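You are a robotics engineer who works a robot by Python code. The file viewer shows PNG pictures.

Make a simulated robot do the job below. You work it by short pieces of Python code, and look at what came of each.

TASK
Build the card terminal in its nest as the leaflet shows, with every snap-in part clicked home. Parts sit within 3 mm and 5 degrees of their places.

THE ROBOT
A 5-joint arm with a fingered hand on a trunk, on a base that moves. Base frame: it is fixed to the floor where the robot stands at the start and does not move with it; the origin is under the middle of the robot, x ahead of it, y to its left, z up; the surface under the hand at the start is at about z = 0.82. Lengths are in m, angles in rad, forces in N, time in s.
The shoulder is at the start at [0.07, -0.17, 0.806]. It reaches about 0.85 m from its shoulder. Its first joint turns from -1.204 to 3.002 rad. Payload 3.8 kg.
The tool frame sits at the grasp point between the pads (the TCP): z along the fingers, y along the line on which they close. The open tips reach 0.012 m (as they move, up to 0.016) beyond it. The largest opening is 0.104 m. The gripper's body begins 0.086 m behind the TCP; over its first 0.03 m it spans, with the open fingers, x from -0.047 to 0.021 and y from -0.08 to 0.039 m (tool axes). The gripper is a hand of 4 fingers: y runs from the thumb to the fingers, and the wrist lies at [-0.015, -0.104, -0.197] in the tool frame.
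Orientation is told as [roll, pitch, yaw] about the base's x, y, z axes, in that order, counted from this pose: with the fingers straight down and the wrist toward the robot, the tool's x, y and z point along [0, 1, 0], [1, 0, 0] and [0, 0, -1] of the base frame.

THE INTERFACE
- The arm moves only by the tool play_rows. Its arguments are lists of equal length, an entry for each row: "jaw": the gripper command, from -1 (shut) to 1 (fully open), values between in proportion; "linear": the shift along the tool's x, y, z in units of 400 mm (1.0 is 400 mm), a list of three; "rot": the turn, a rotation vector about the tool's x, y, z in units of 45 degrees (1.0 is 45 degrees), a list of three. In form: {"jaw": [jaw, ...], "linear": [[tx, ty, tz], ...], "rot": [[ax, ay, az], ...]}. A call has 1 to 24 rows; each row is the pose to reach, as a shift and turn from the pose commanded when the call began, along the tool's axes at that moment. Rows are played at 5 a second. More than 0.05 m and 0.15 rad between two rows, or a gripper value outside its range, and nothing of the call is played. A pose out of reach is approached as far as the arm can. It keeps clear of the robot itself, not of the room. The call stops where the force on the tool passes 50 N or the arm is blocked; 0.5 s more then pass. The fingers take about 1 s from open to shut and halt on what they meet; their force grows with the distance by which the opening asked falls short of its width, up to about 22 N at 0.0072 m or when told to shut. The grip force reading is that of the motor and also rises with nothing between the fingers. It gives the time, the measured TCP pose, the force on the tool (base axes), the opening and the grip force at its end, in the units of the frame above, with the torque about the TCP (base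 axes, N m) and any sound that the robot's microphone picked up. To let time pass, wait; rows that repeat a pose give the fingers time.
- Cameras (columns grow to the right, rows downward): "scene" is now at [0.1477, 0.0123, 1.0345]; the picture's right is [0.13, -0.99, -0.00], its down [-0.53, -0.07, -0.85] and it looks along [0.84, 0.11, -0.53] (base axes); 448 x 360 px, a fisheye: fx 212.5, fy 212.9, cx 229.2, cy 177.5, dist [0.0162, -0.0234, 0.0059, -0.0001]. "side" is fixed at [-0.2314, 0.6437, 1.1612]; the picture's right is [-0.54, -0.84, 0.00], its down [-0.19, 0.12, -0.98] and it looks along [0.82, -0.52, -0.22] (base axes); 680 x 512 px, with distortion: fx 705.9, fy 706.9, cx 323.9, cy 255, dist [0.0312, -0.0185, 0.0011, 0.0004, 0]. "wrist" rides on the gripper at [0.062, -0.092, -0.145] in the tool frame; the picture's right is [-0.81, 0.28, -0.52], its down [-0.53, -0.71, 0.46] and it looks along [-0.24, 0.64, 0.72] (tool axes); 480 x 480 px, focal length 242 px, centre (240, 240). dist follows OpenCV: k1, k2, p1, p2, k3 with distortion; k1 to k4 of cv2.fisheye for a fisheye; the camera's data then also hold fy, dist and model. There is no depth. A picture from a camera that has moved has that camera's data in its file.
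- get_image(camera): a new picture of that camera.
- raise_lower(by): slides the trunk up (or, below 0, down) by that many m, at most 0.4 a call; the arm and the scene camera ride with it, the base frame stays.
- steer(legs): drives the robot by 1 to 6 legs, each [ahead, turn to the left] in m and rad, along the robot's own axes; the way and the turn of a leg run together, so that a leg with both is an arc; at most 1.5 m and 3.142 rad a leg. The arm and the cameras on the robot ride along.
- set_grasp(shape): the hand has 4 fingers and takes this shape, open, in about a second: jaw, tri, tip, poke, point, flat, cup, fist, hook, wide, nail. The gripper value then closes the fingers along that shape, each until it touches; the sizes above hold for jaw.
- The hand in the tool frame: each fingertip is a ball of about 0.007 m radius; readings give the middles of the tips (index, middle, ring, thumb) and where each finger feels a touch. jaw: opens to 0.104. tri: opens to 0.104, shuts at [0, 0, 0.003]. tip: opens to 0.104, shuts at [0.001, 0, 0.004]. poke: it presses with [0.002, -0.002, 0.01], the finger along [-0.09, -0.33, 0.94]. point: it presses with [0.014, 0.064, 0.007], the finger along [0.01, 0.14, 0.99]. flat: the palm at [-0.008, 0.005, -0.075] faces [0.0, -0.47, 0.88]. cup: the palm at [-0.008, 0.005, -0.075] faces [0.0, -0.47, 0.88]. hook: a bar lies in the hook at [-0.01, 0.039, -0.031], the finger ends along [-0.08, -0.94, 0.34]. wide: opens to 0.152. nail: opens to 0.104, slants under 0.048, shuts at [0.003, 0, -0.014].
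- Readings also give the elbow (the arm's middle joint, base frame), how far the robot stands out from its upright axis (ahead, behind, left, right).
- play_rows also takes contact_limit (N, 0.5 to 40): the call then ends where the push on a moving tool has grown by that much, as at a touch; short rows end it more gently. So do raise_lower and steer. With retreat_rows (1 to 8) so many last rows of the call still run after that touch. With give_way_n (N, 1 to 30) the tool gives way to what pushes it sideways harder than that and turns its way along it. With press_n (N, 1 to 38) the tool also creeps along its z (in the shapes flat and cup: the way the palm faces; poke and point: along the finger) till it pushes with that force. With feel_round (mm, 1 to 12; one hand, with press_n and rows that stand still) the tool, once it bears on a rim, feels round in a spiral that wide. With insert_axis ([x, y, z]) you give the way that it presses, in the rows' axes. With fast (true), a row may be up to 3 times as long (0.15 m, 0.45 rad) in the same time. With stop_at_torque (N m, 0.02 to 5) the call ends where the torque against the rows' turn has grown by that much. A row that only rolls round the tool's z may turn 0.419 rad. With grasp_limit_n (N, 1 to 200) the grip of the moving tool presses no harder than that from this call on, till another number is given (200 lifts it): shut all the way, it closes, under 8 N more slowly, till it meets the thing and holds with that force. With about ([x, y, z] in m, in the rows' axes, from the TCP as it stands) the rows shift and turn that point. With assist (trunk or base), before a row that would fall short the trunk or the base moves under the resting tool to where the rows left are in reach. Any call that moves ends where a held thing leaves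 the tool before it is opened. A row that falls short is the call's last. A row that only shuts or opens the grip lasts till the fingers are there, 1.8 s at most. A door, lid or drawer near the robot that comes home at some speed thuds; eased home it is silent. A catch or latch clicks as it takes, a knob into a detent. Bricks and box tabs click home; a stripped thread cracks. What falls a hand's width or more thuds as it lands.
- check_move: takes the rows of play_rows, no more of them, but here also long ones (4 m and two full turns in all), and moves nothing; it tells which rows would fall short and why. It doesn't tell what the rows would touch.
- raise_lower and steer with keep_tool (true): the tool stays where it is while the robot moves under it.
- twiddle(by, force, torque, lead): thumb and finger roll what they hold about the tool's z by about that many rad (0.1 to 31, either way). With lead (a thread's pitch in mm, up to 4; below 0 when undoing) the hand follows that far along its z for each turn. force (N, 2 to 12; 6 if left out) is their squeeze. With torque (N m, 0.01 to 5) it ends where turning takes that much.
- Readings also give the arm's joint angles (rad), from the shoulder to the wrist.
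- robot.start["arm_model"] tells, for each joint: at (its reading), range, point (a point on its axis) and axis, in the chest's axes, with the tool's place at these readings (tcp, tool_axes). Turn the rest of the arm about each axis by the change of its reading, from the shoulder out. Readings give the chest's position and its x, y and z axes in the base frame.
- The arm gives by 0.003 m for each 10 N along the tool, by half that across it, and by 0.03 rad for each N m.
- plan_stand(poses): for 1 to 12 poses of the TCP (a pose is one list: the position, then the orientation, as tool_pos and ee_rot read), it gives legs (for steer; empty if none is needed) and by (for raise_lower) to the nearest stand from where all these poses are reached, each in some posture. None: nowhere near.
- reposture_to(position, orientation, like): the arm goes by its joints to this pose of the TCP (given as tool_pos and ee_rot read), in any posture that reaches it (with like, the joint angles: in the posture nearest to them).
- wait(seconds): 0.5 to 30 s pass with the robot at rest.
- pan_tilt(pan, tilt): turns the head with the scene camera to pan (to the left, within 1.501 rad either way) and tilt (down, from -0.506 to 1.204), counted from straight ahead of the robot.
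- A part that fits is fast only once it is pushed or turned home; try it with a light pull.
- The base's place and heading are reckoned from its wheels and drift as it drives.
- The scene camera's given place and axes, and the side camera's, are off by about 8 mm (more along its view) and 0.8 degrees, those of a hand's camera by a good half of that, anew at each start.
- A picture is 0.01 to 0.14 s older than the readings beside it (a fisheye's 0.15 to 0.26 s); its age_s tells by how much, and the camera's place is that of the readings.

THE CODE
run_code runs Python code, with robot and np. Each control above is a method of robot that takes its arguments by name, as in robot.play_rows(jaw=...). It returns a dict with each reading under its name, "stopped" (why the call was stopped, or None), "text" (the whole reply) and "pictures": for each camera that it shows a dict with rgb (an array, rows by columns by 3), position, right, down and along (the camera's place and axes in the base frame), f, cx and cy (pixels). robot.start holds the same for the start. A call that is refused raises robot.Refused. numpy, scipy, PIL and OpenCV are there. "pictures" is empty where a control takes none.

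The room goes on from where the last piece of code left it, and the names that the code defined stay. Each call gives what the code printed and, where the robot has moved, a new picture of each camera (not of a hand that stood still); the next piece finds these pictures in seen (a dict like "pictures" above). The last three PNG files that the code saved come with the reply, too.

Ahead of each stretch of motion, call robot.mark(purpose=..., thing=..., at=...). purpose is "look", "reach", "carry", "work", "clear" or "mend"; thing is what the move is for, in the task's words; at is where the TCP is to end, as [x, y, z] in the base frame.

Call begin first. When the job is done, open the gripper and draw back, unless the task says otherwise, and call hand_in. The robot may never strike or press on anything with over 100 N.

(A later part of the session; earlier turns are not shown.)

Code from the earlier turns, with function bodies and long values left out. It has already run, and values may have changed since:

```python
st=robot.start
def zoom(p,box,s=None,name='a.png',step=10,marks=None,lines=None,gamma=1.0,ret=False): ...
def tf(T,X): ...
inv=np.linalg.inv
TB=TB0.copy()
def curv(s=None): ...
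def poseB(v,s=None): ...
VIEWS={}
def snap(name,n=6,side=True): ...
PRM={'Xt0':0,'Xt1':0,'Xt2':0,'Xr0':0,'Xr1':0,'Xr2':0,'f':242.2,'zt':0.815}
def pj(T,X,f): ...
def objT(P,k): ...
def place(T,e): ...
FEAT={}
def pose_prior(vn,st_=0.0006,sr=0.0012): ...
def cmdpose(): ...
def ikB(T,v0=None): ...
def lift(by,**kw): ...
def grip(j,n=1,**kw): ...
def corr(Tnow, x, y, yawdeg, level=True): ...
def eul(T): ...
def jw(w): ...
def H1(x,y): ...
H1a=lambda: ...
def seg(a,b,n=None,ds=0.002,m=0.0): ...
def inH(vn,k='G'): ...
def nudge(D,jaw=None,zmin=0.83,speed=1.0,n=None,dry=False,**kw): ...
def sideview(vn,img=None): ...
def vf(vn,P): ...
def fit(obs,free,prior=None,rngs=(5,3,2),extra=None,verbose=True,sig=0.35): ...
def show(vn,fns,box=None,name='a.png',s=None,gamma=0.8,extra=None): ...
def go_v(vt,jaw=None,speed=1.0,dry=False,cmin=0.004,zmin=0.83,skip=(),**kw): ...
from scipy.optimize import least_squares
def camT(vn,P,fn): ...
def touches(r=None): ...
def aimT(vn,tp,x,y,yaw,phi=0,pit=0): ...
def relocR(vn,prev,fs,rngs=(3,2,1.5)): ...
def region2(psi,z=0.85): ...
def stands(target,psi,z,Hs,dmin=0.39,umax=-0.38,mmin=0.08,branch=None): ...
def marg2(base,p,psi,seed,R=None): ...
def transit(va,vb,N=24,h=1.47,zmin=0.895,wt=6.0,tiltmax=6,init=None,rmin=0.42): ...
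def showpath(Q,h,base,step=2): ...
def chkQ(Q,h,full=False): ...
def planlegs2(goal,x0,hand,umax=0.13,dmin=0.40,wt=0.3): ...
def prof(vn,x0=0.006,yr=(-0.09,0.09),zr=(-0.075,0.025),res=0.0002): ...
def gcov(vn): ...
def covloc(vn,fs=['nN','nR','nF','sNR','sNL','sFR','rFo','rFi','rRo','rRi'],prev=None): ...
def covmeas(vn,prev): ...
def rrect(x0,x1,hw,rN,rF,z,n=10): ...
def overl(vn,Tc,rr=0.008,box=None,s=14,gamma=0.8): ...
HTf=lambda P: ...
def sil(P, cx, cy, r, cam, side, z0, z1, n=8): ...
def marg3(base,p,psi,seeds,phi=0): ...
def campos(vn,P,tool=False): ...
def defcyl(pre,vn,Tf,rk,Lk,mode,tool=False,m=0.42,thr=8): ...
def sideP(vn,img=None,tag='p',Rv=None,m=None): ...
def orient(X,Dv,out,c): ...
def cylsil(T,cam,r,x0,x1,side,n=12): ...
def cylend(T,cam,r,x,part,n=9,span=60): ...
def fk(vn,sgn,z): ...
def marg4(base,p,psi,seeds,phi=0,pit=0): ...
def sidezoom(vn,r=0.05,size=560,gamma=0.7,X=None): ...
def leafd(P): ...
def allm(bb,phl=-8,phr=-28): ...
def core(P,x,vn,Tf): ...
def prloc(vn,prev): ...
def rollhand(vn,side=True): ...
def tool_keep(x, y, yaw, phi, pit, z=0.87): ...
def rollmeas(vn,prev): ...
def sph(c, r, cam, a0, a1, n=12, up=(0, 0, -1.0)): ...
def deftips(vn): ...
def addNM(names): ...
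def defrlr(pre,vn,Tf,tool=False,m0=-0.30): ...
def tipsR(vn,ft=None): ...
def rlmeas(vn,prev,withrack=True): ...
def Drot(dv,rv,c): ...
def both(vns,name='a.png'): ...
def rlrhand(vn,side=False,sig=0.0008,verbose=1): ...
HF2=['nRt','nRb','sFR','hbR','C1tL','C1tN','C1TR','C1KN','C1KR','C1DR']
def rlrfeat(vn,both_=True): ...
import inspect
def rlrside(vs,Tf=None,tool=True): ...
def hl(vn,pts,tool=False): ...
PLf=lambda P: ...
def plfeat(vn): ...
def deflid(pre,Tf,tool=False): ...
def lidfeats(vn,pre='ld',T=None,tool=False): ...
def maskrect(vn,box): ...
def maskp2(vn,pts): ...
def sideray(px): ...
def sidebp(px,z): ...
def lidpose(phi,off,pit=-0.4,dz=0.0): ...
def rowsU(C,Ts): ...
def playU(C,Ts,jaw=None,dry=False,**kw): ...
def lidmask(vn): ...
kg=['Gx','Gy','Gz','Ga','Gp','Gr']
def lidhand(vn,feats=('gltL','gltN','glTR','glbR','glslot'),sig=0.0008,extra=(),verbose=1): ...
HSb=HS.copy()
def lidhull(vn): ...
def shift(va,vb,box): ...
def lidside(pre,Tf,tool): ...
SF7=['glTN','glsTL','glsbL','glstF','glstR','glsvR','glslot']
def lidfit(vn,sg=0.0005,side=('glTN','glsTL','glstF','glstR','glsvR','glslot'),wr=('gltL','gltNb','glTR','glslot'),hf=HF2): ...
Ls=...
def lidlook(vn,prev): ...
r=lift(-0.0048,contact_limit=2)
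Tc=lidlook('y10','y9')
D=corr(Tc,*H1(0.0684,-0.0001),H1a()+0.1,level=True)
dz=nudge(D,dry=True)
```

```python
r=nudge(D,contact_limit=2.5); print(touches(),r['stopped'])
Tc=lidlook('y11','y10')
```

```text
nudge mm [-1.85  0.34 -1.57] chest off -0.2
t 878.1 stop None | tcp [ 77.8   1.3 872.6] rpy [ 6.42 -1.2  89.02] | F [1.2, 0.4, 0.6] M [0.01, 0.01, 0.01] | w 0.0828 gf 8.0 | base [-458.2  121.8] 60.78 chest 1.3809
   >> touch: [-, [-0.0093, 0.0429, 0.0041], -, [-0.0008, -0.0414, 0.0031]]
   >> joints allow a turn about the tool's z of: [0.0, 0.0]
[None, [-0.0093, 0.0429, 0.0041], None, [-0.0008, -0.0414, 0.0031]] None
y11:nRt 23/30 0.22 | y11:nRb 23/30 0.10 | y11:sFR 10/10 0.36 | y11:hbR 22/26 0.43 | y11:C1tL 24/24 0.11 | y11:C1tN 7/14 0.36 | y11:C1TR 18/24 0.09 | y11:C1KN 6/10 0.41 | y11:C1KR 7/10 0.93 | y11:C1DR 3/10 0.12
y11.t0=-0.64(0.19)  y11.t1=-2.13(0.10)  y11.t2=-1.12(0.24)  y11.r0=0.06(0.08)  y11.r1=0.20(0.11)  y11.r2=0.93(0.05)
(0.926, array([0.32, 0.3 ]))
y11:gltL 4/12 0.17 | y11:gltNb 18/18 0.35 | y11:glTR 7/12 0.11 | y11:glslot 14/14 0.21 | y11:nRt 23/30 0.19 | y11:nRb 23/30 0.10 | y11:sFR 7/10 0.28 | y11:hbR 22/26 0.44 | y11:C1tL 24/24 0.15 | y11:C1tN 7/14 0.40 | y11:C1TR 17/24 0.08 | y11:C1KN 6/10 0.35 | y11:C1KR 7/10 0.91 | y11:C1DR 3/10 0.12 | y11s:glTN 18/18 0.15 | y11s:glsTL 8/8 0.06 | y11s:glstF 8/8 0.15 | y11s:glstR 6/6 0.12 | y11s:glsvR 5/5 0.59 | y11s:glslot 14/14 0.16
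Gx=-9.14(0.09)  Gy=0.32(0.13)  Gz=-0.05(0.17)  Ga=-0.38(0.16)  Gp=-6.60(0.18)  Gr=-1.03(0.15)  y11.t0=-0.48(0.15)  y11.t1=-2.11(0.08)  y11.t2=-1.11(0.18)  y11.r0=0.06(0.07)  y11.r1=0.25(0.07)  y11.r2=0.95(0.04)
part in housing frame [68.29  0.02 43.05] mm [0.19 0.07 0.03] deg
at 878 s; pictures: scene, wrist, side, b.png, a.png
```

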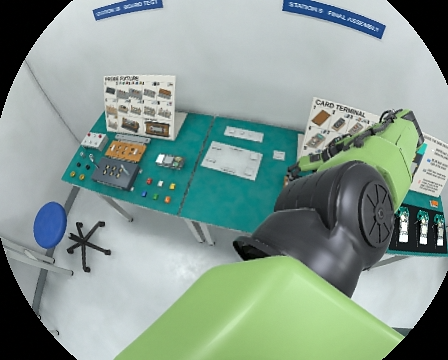

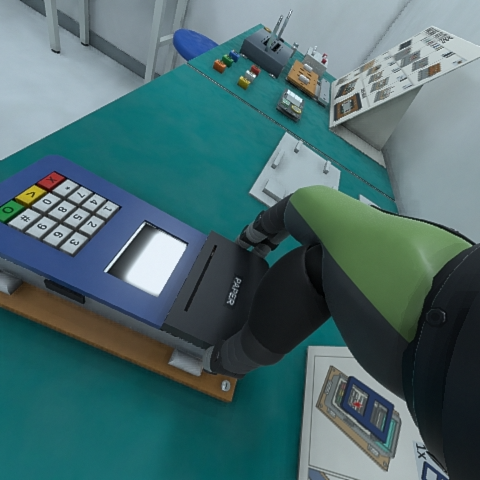

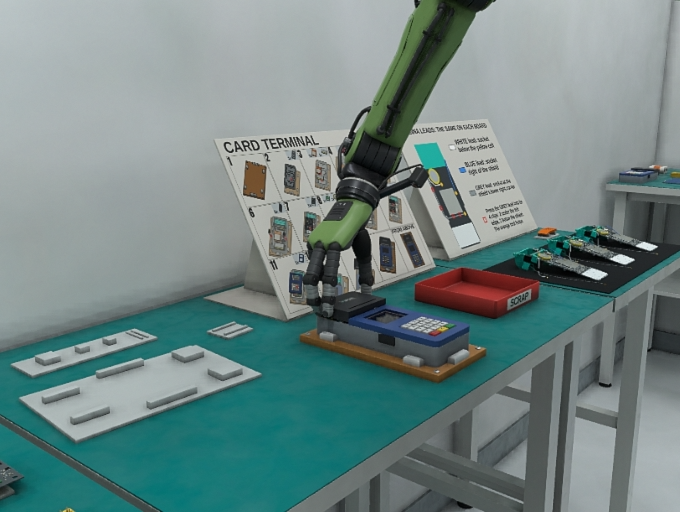

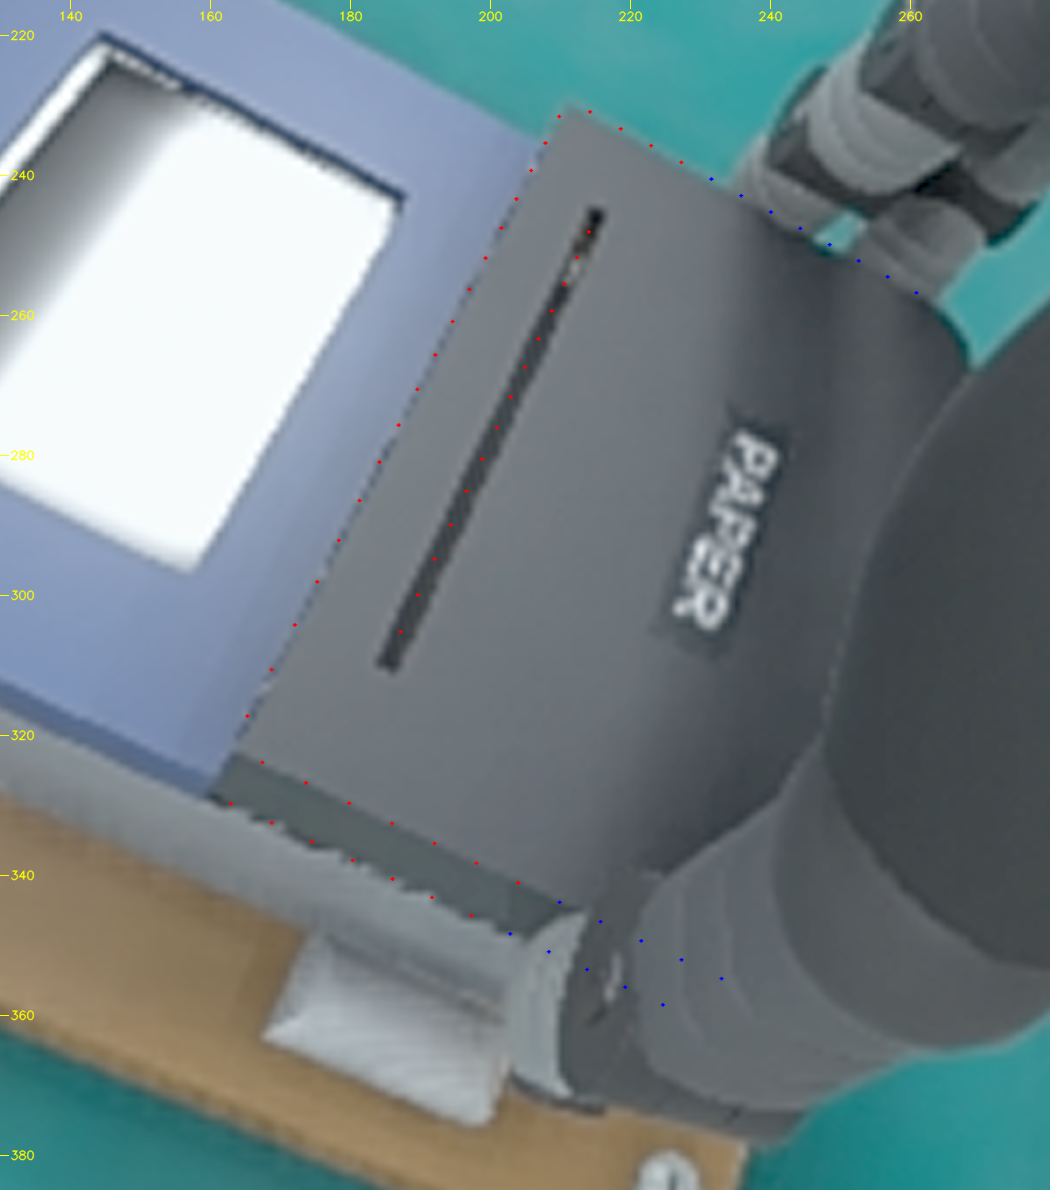

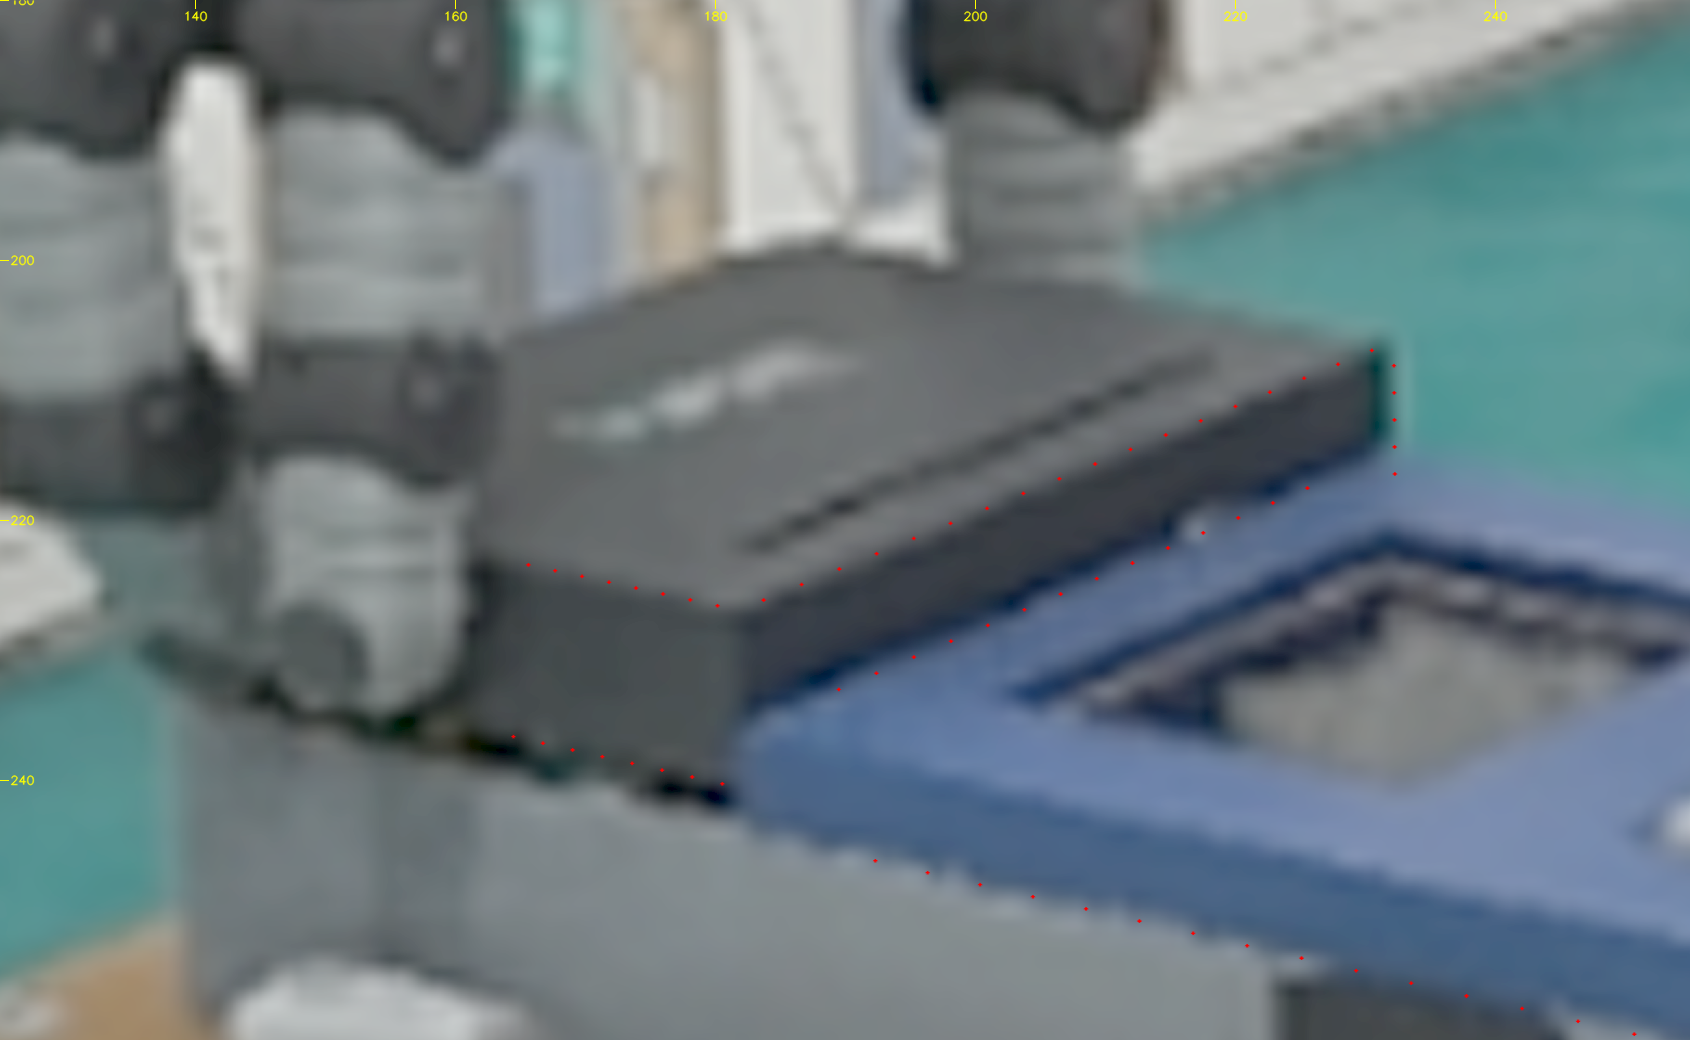

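```python
r=lift(-0.0042,contact_limit=3); print(touches(),r['stopped'])
Tc=lidlook('y12','y11')
```

```text
t 878.9 stop None | tcp [ 77.1   1.  868.2] rpy [ 6.59 -1.38 89.14] | F [0.6, 1.1, 0.7] M [-0.01, 0.04, 0.02] | w 0.0846 gf 7.9 | base [-458.2  121.8] 60.77 chest 1.3777
   >> touch: [[0.0075, 0.0422, 0.0016], [-0.0092, 0.0431, 0.0045], -, [0.0006, -0.0406, 0.0028]]
[[0.0075, 0.0422, 0.0016], [-0.0092, 0.0431, 0.0045], None, [0.0006, -0.0406, 0.0028]] None
y12:nRt 20/30 0.23 | y12:nRb 23/30 0.07 | y12:sFR 10/10 0.32 | y12:hbR 22/26 0.41 | y12:C1tL 24/24 0.12 | y12:C1tN 7/14 0.19 | y12:C1TR 17/24 0.12 | y12:C1KN 6/10 0.55 | y12:C1KR 7/10 1.02 | y12:C1DR 3/10 0.16
y12.t0=0.26(0.19)  y12.t1=-1.73(0.10)  y12.t2=-0.95(0.24)  y12.r0=0.01(0.08)  y12.r1=0.26(0.11)  y12.r2=0.85(0.05)
(0.962, array([-0.16, -0.5 ]))
y12:gltL 4/12 0.16 | y12:gltNb 18/18 0.33 | y12:glTR 7/12 0.13 | y12:glslot 14/14 0.17 | y12:nRt 20/30 0.21 | y12:nRb 23/30 0.09 | y12:sFR 7/10 0.40 | y12:hbR 22/26 0.42 | y12:C1tL 24/24 0.14 | y12:C1tN 7/14 0.18 | y12:C1TR 17/24 0.11 | y12:C1KN 6/10 0.53 | y12:C1KR 6/10 0.95 | y12:C1DR 3/10 0.12 | y12s:glTN 18/18 0.14 | y12s:glsTL 8/8 0.12 | y12s:glstF 8/8 0.26 | y12s:glstR 6/6 0.23 | y12s:glsvR 4/5 0.35 | y12s:glslot 14/14 0.18
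Gx=-9.42(0.09)  Gy=0.38(0.13)  Gz=0.20(0.17)  Ga=-0.42(0.16)  Gp=-6.43(0.19)  Gr=-1.13(0.15)  y12.t0=0.37(0.15)  y12.t1=-1.75(0.08)  y12.t2=-0.81(0.18)  y12.r0=-0.00(0.07)  y12.r1=0.27(0.07)  y12.r2=0.86(0.04)
part in housing frame [68.16  0.15 39.27] mm [0.19 0.43 0.03] deg
at 879 s; pictures: scene, wrist, side, b.png, a.png
```

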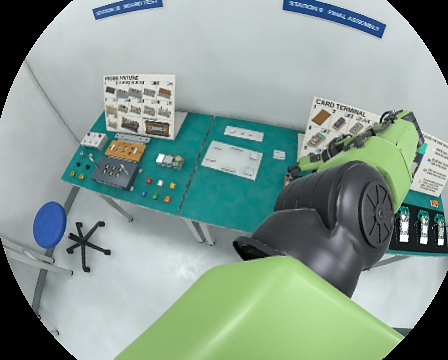

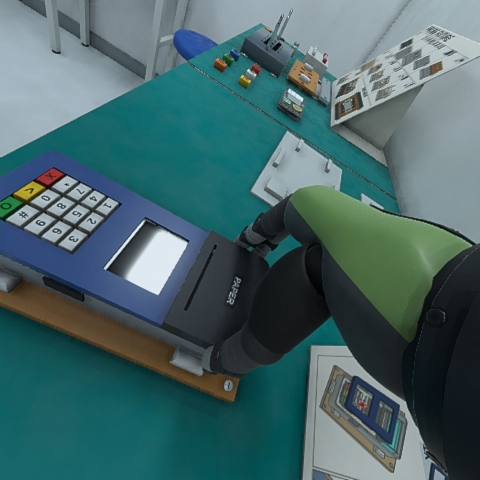

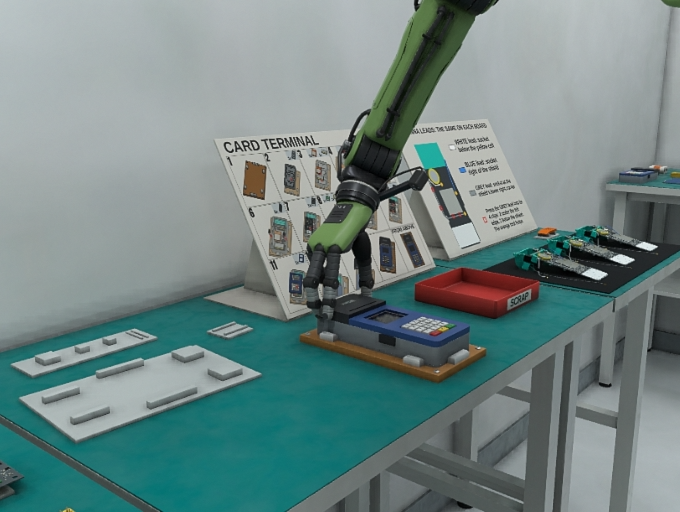

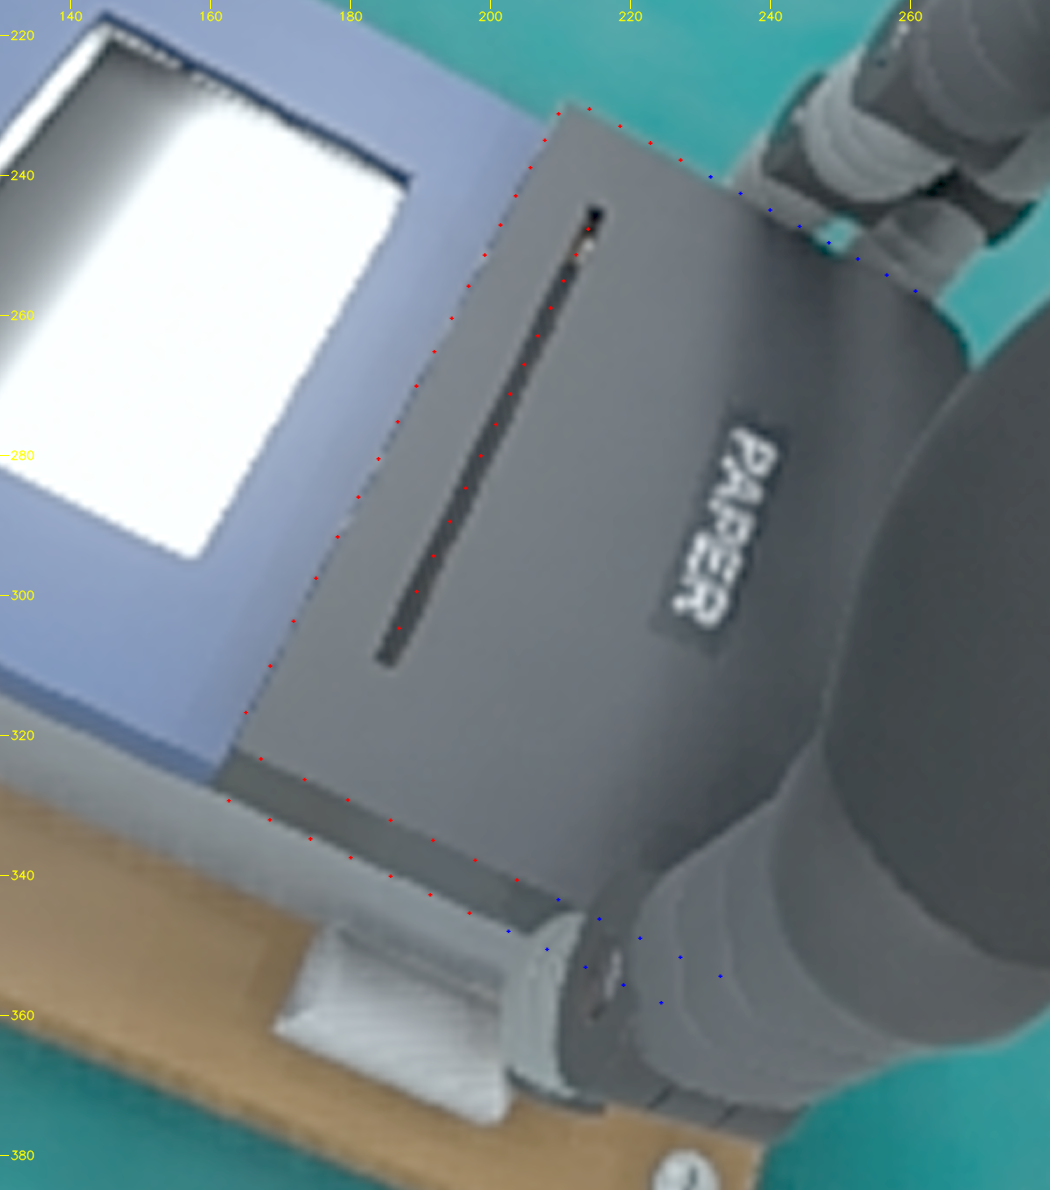

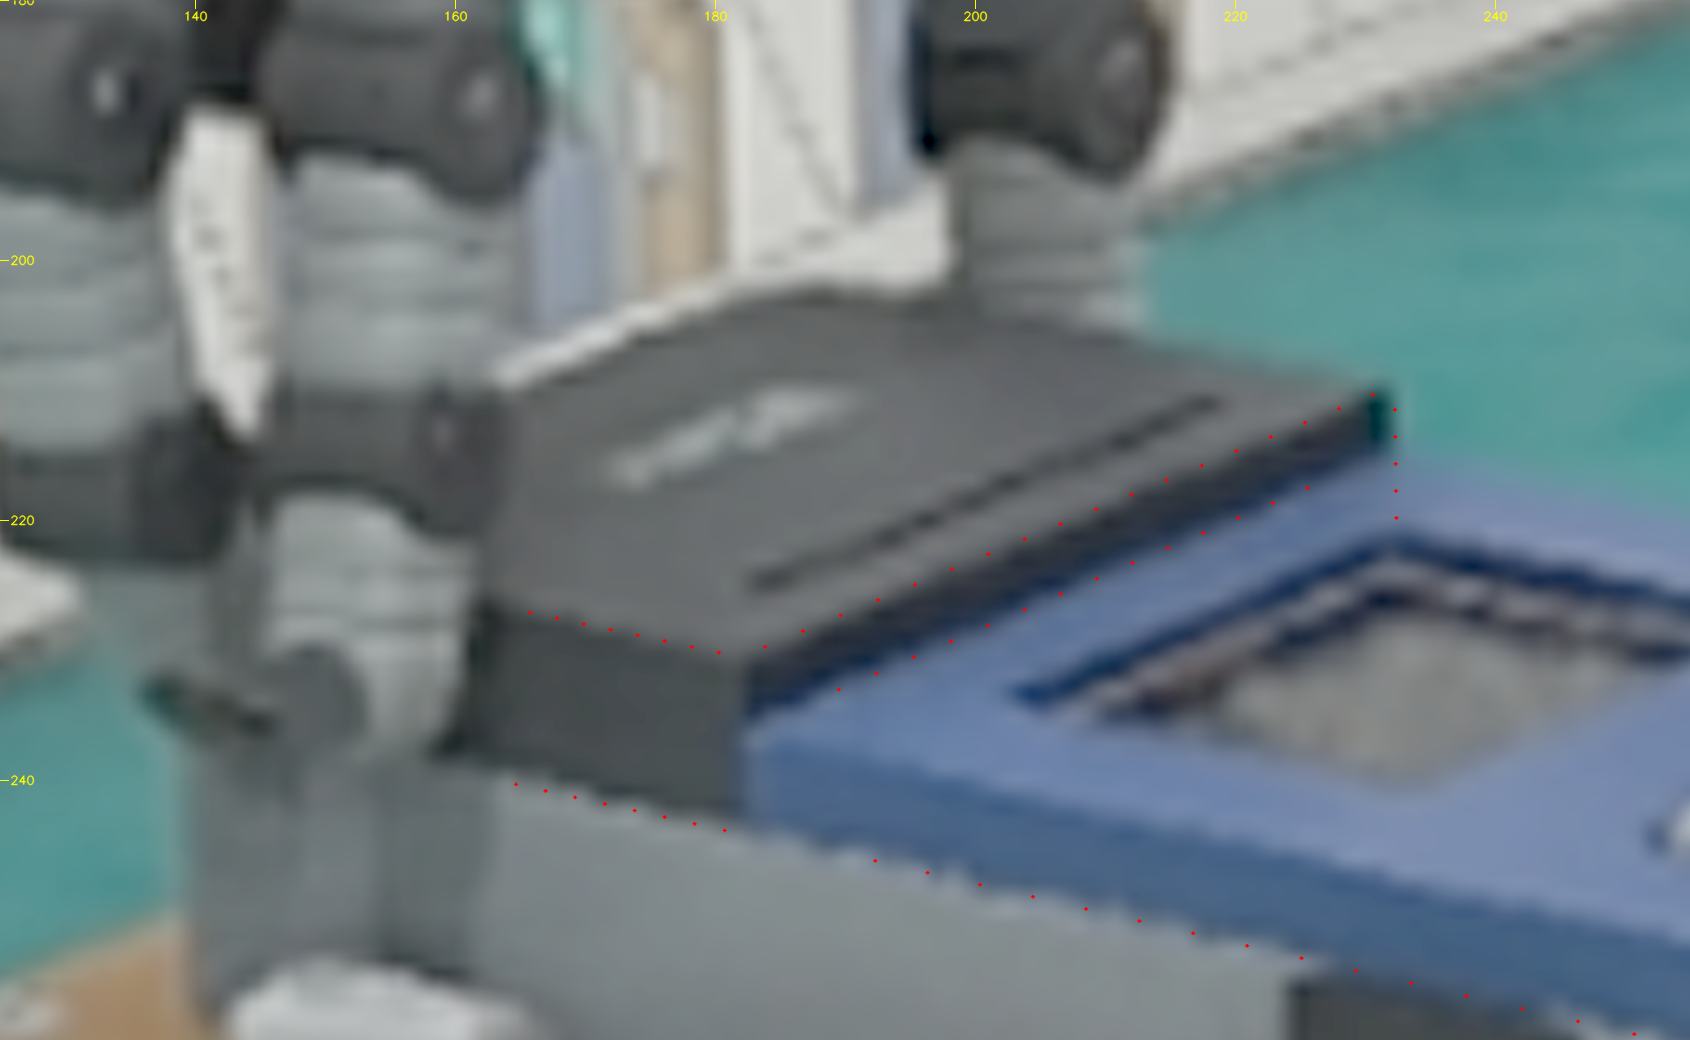

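```python
Tlid=Tc.copy(); HS=HSb.copy()
xy=H1(0.068,0); robot.mark(purpose="work",thing="black paper lid",at=[float(v) for v in (inv(TB)@np.array([xy[0],xy[1],0.880,1]))[:3]])
D=aimT('y12',[-0.002,0,0.011],xy[0],xy[1],89.6,-2.5,0); dz=nudge(D,dry=True)
r=grip(jw(0.096),2)
r=lift(0.0205-dz)
print(st['fingertips'])
snap('y13'); sideview('y13'); relocR('y13','y12',HF2)
zoom(VIEWS['y13'],(110,215,290,405),5.5,'b.png',20,gamma=0.55)
zoom(VIEWS['y13s'],(125,180,255,260),13,'a.png',20,gamma=0.55)
```

```text
nudge mm [-11.01   0.23 -19.15] chest off -1.3
t 880.6 stop None | tcp [ 76.9   0.5 867.8] rpy [ 6.59 -1.38 89.14] | F [-0.6, -0.2, -0.5] M [-0.01, 0.0, -0.01] | w 0.0949 gf 0.1 | base [-458.2  121.8] 60.78 chest 1.3778
   >> mean force: [-0.16, 0.58, 0.84]
   >> joints allow a turn about the tool's z of: [0.0, 0.0]
   tips [[0.0088, 0.0539, 0.0058], [-0.0094, 0.0529, 0.0044], [-0.0256, -0.0046, -0.0635], [-0.0002, -0.0544, 0.0028]]
t 881.8 stop None | tcp [ 76.3   0.9 906.5] rpy [ 6.59 -1.38 89.14] | F [0.7, -0.9, 0.8] M [-0.02, -0.01, 0.02] | w 0.0967 gf 0.1 | base [-458.2  121.8] 60.77 chest 1.4154
[[0.0082, 0.0535, 0.0038], [-0.0086, 0.0546, 0.0041], [-0.0257, -0.0063, -0.0548], [0.0003, -0.0551, 0.0024]]
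y13:nRt 18/30 0.64 | y13:nRb 24/30 0.19 | y13:sFR 7/10 0.66 | y13:hbR 22/26 0.18 | y13:C1tL 24/24 0.22 | y13:C1tN 9/14 0.16 | y13:C1TR 19/24 0.22 | y13:C1KN 8/10 0.51 | y13:C1KR 8/10 0.78 | y13:C1DR 10/10 0.18
y13.t0=0.69(0.25)  y13.t1=-1.15(0.15)  y13.t2=-0.56(0.30)  y13.r0=-0.14(0.09)  y13.r1=0.25(0.11)  y13.r2=0.83(0.06)
at 882 s; pictures: scene, wrist, side, b.png, a.png
```

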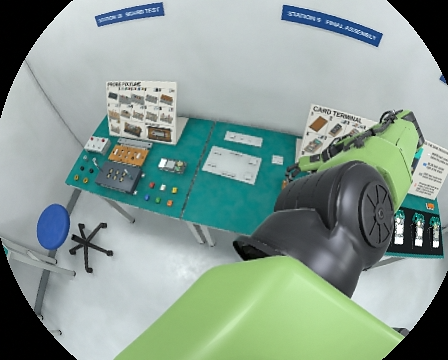

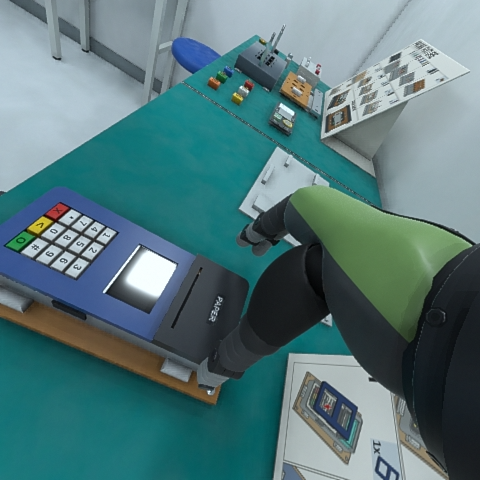

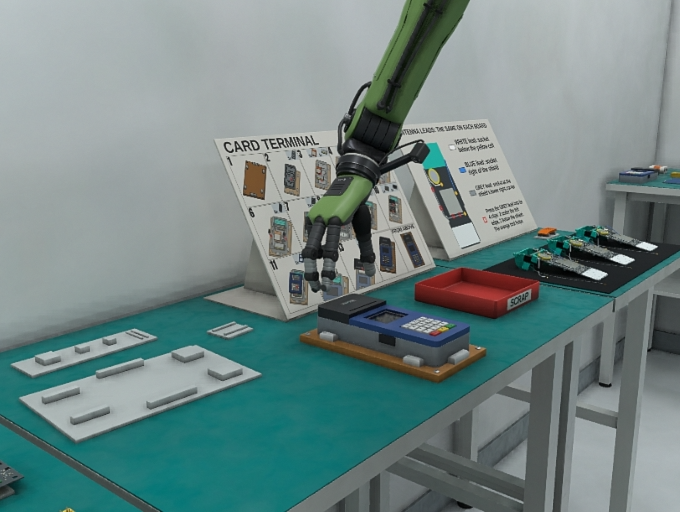

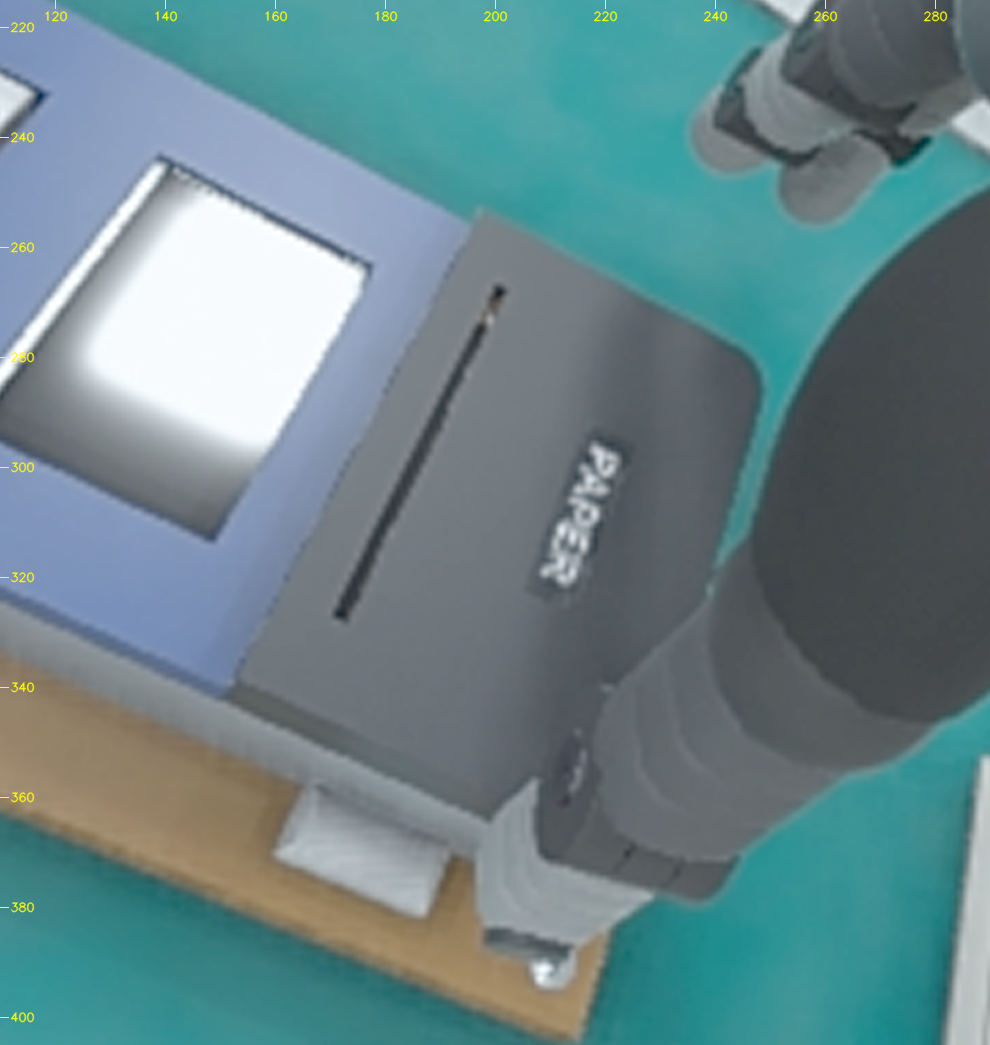

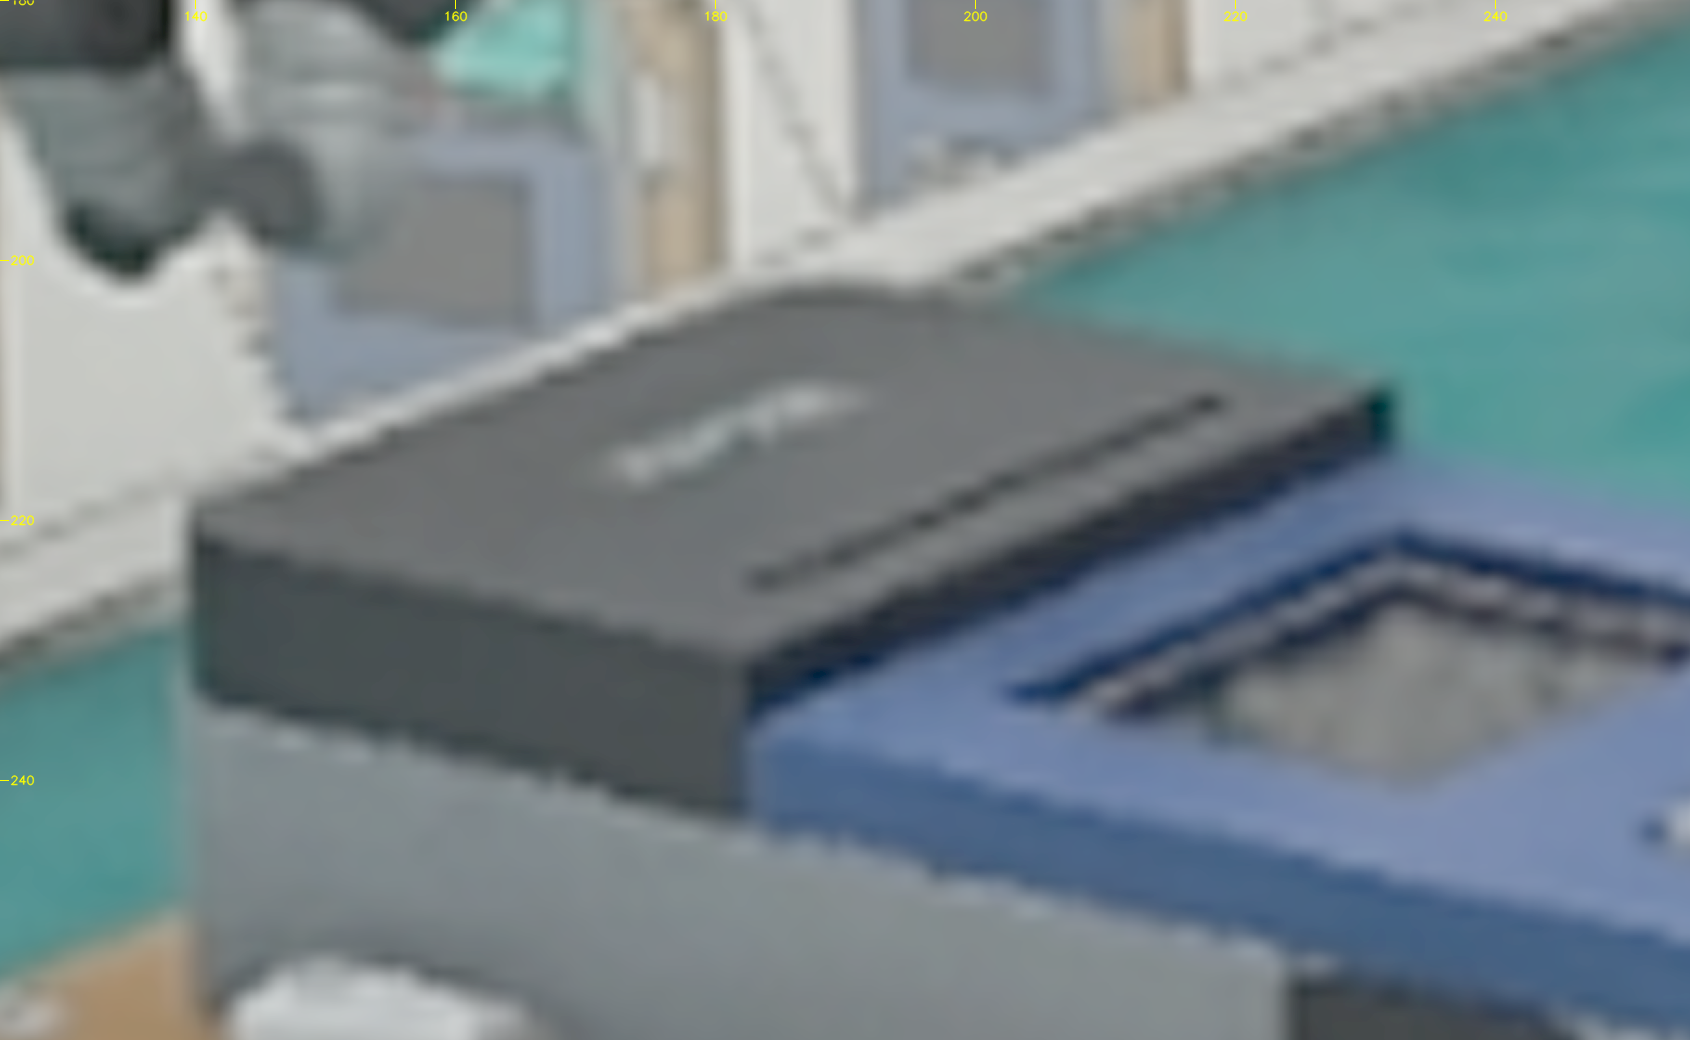

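```python
D=aimT('y13',[-0.002,0,0.011],xy[0],xy[1],89.6,-2.5,0); dz=nudge(D,dry=True)
assert st['tool_pos'][2]+dz>0.8855
r=nudge(D,jaw=-1,n=6,grasp_limit_n=14); print(st['fingertips'])
if st['gripper_width']>0.004: r=grip(-1,1)
r=lift(-0.016,contact_limit=12); print(r['stopped'],st['fingertips'])
snap('y14'); sideview('y14')
zoom(VIEWS['y14'],(110,215,290,405),5.5,'b.png',20,gamma=0.55)
zoom(VIEWS['y14s'],(125,170,255,260),12,'a.png',20,gamma=0.55)
```

```text
nudge mm [-10.65  -0.19 -18.9 ] chest off 1.1
nudge mm [-10.65  -0.19 -18.9 ] chest off 1.1
t 883.5 stop None | tcp [ 65.8   0.8 887.7] rpy [ 2.23  0.11 88.91] | F [-0.7, 0.2, 0.4] M [0.0, 0.02, -0.01] | w 0.0249 gf 0.1 | base [-458.2  121.7] 60.77 chest 1.4146
   >> joints allow a turn about the tool's z of: [0.0, 0.0]
[[0.0076, 0.0192, 0.0035], [-0.0089, 0.0155, 0.0046], [-0.0257, -0.0063, -0.0548], [-0.0007, -0.0247, 0.0034]]
t 884.5 stop None | tcp [ 66.    0.9 887.9] rpy [ 2.35  0.17 89.02] | F [0.4, -0.3, 0.5] M [0.01, -0.03, -0.01] | w 0.0 gf 10.0 | base [-458.2  121.6] 60.79 chest 1.4147
   >> mean force: [-0.1, 0.17, -0.01]
   >> joints allow a turn about the tool's z of: [0.0, 0.0]
   tips [[0.0084, 0.0045, 0.0055], [-0.0091, 0.0041, 0.0045], [-0.0257, -0.0063, -0.0548], [0.0003, -0.006, 0.0028]]
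t 885.9 stop the force on the tool changed by as much as was asked; the commanded pose is now the measured one | tcp [ 64.8   0.  880.3] rpy [ 2.52  0.06 88.91] | F [0.1, 0.8, 4.3] M [0.01, 0.03, -0.01] | w 0.0 gf 13.9 | base [-458.1  121.5] 60.79 chest 1.4079
   >> heard: snap
   >> stopped: the force on the tool changed by as much as was asked; the commanded pose is now the measured one
the force on the tool changed by as much as was asked; the commanded pose is now the measured one [[0.008, 0.0018, 0.0027], [-0.0091, 0.0007, 0.003], [-0.0243, -0.0048, -0.0646], [0.0002, -0.0039, 0.0017]]
at 886 s; pictures: scene, wrist, side, b.png, a.png
```

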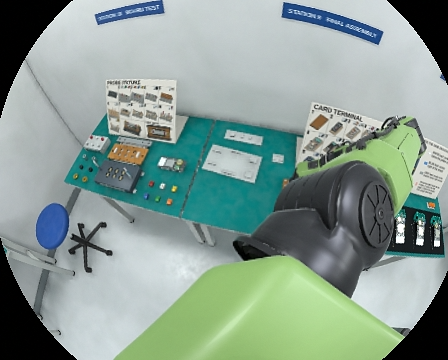

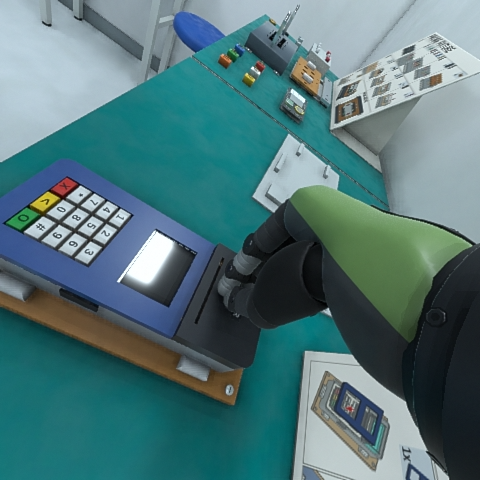

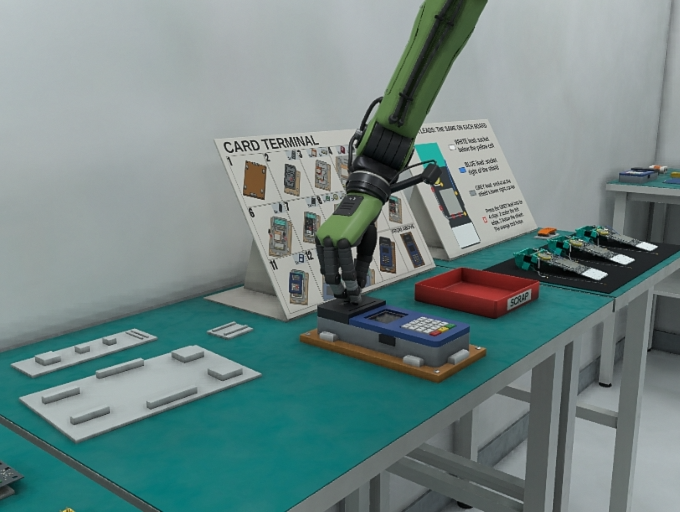

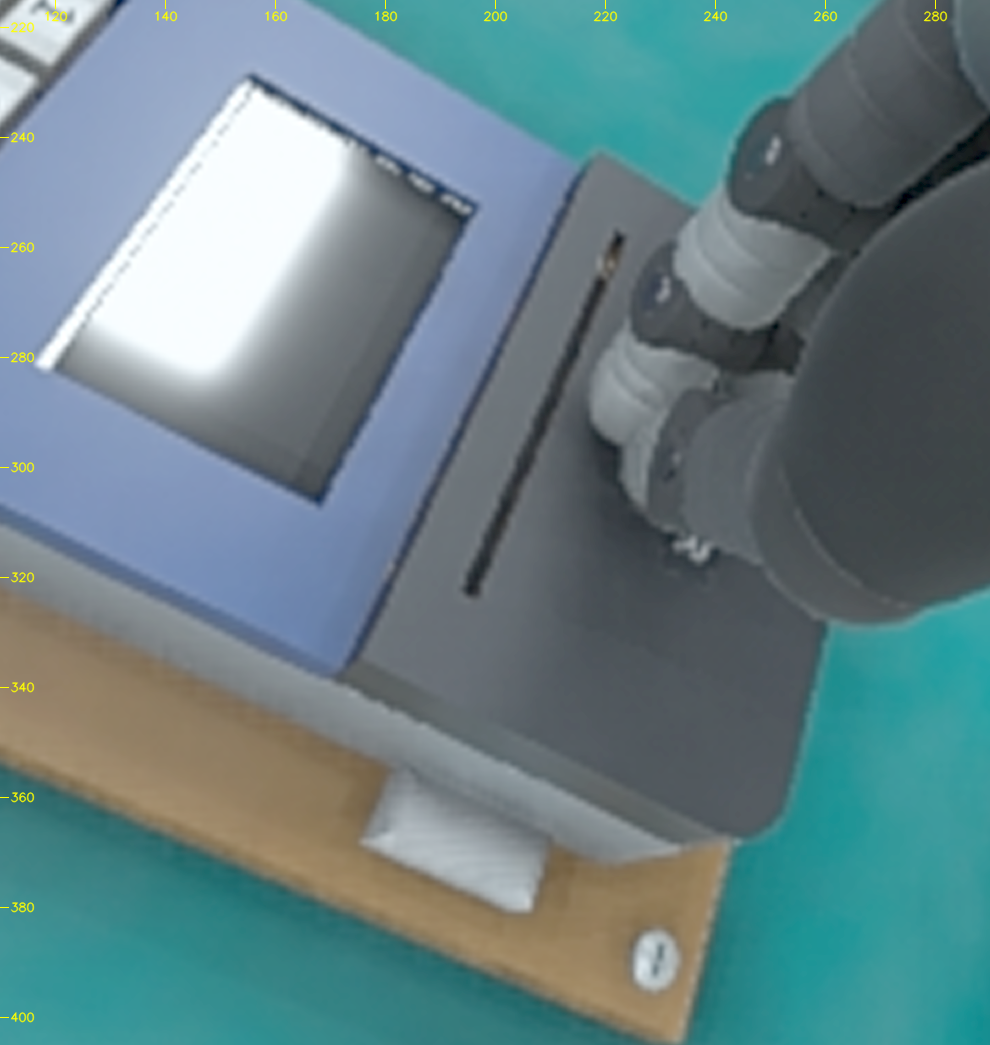

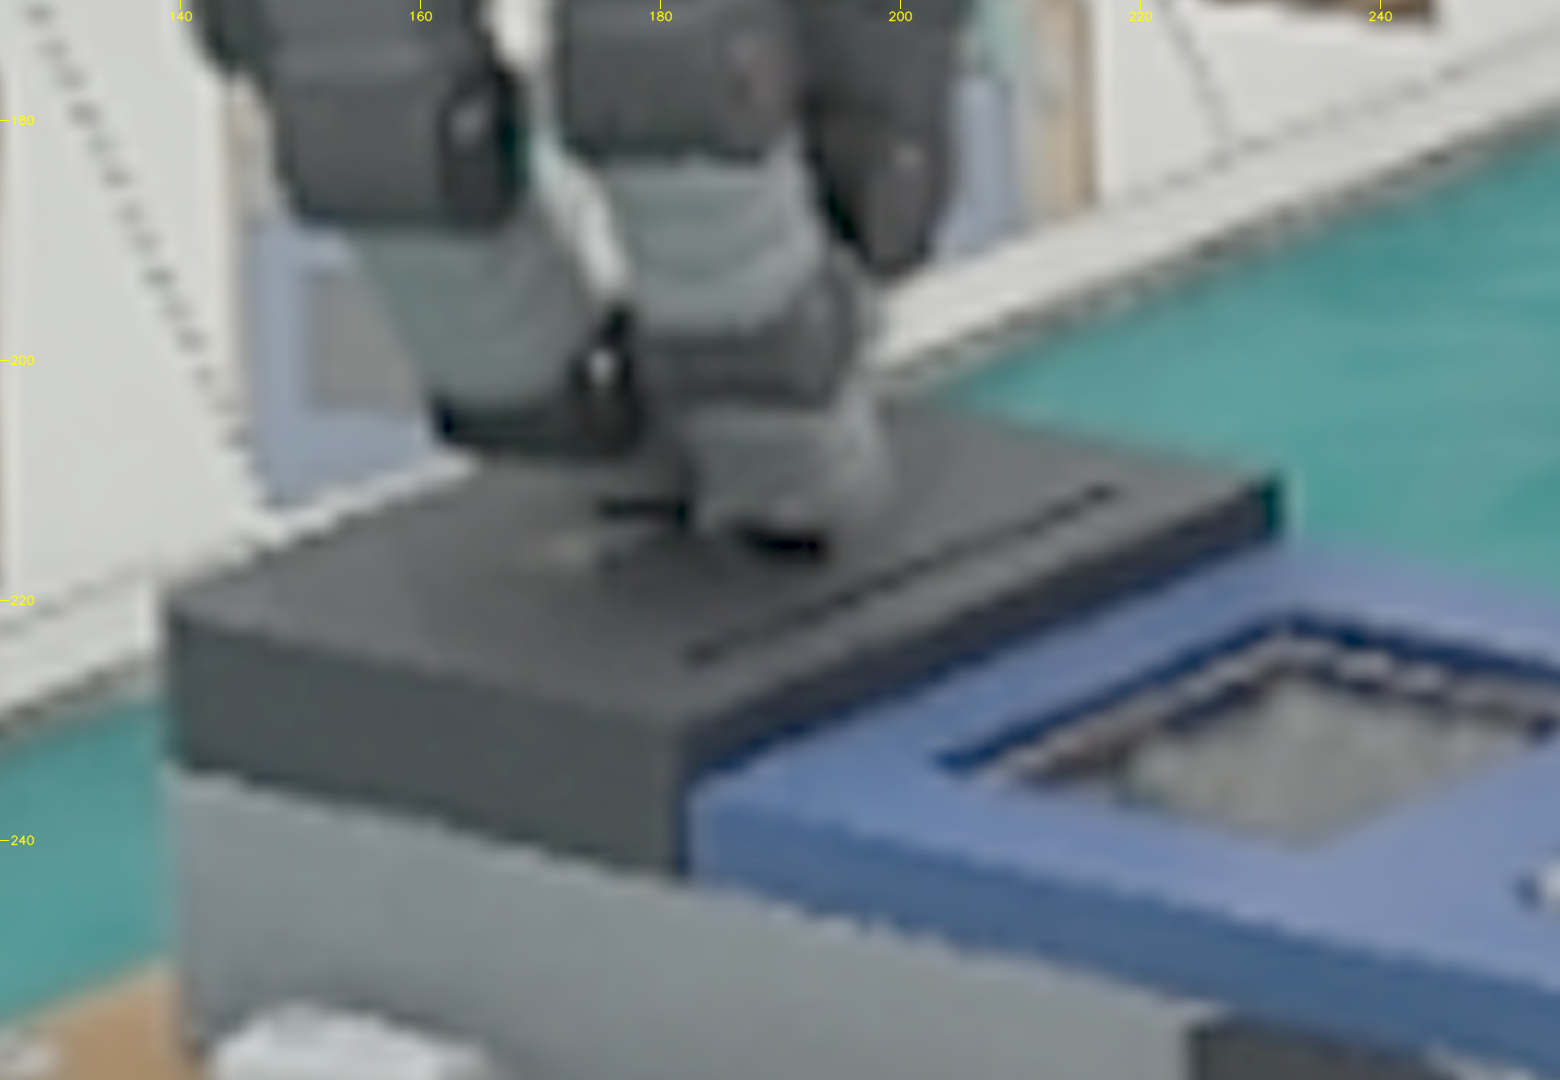

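```python
vc=curv(); hh=1.46
def resv(q):
    T=TB@poseB(np.r_[q,hh]); return np.r_[(T[:3,3]-[-0.03,0.06,1.02])*30,(q-vc[:5])*0.6,T[:2,2]*0.8,max(-1.10-q[0],0)*50]
q=least_squares(resv,vc[:5]).x; Tf_=TB@poseB(np.r_[q,hh]); print(q.round(2),eul(Tf_))
robot.mark(purpose="clear",thing="card terminal",at=[float(v) for v in poseB(np.r_[q,hh])[:3,3]])
r=lift(hh-vc[5])
snap('y15'); sideview('y15')
vt=np.r_[q,ikB(cmdpose())[5]]
print(eul(go_v(vt,dry=True)))
```

```text
[-1.1   1.22  1.33  1.21  0.81] [ -28.84   61.35 1017.56] mm [ 150.34  -17.63 -159.77] deg
t 887.1 stop None | tcp [ 65.    2.2 932.8] rpy [ 2.52  0.06 88.91] | F [-0.1, -0.4, 1.0] M [0.01, 0.03, 0.01] | w 0.0 gf 14.1 | base [-458.2  121.6] 60.78 chest 1.4585
rows 6 z min 0.9397 max 1.0174 end 1.0174 (0.0594, 'housing', 6) every row is in reach
[ -28.91   61.45 1017.04] mm [ 150.34  -17.63 -159.78] deg
at 887 s; pictures: scene, wrist, side
```

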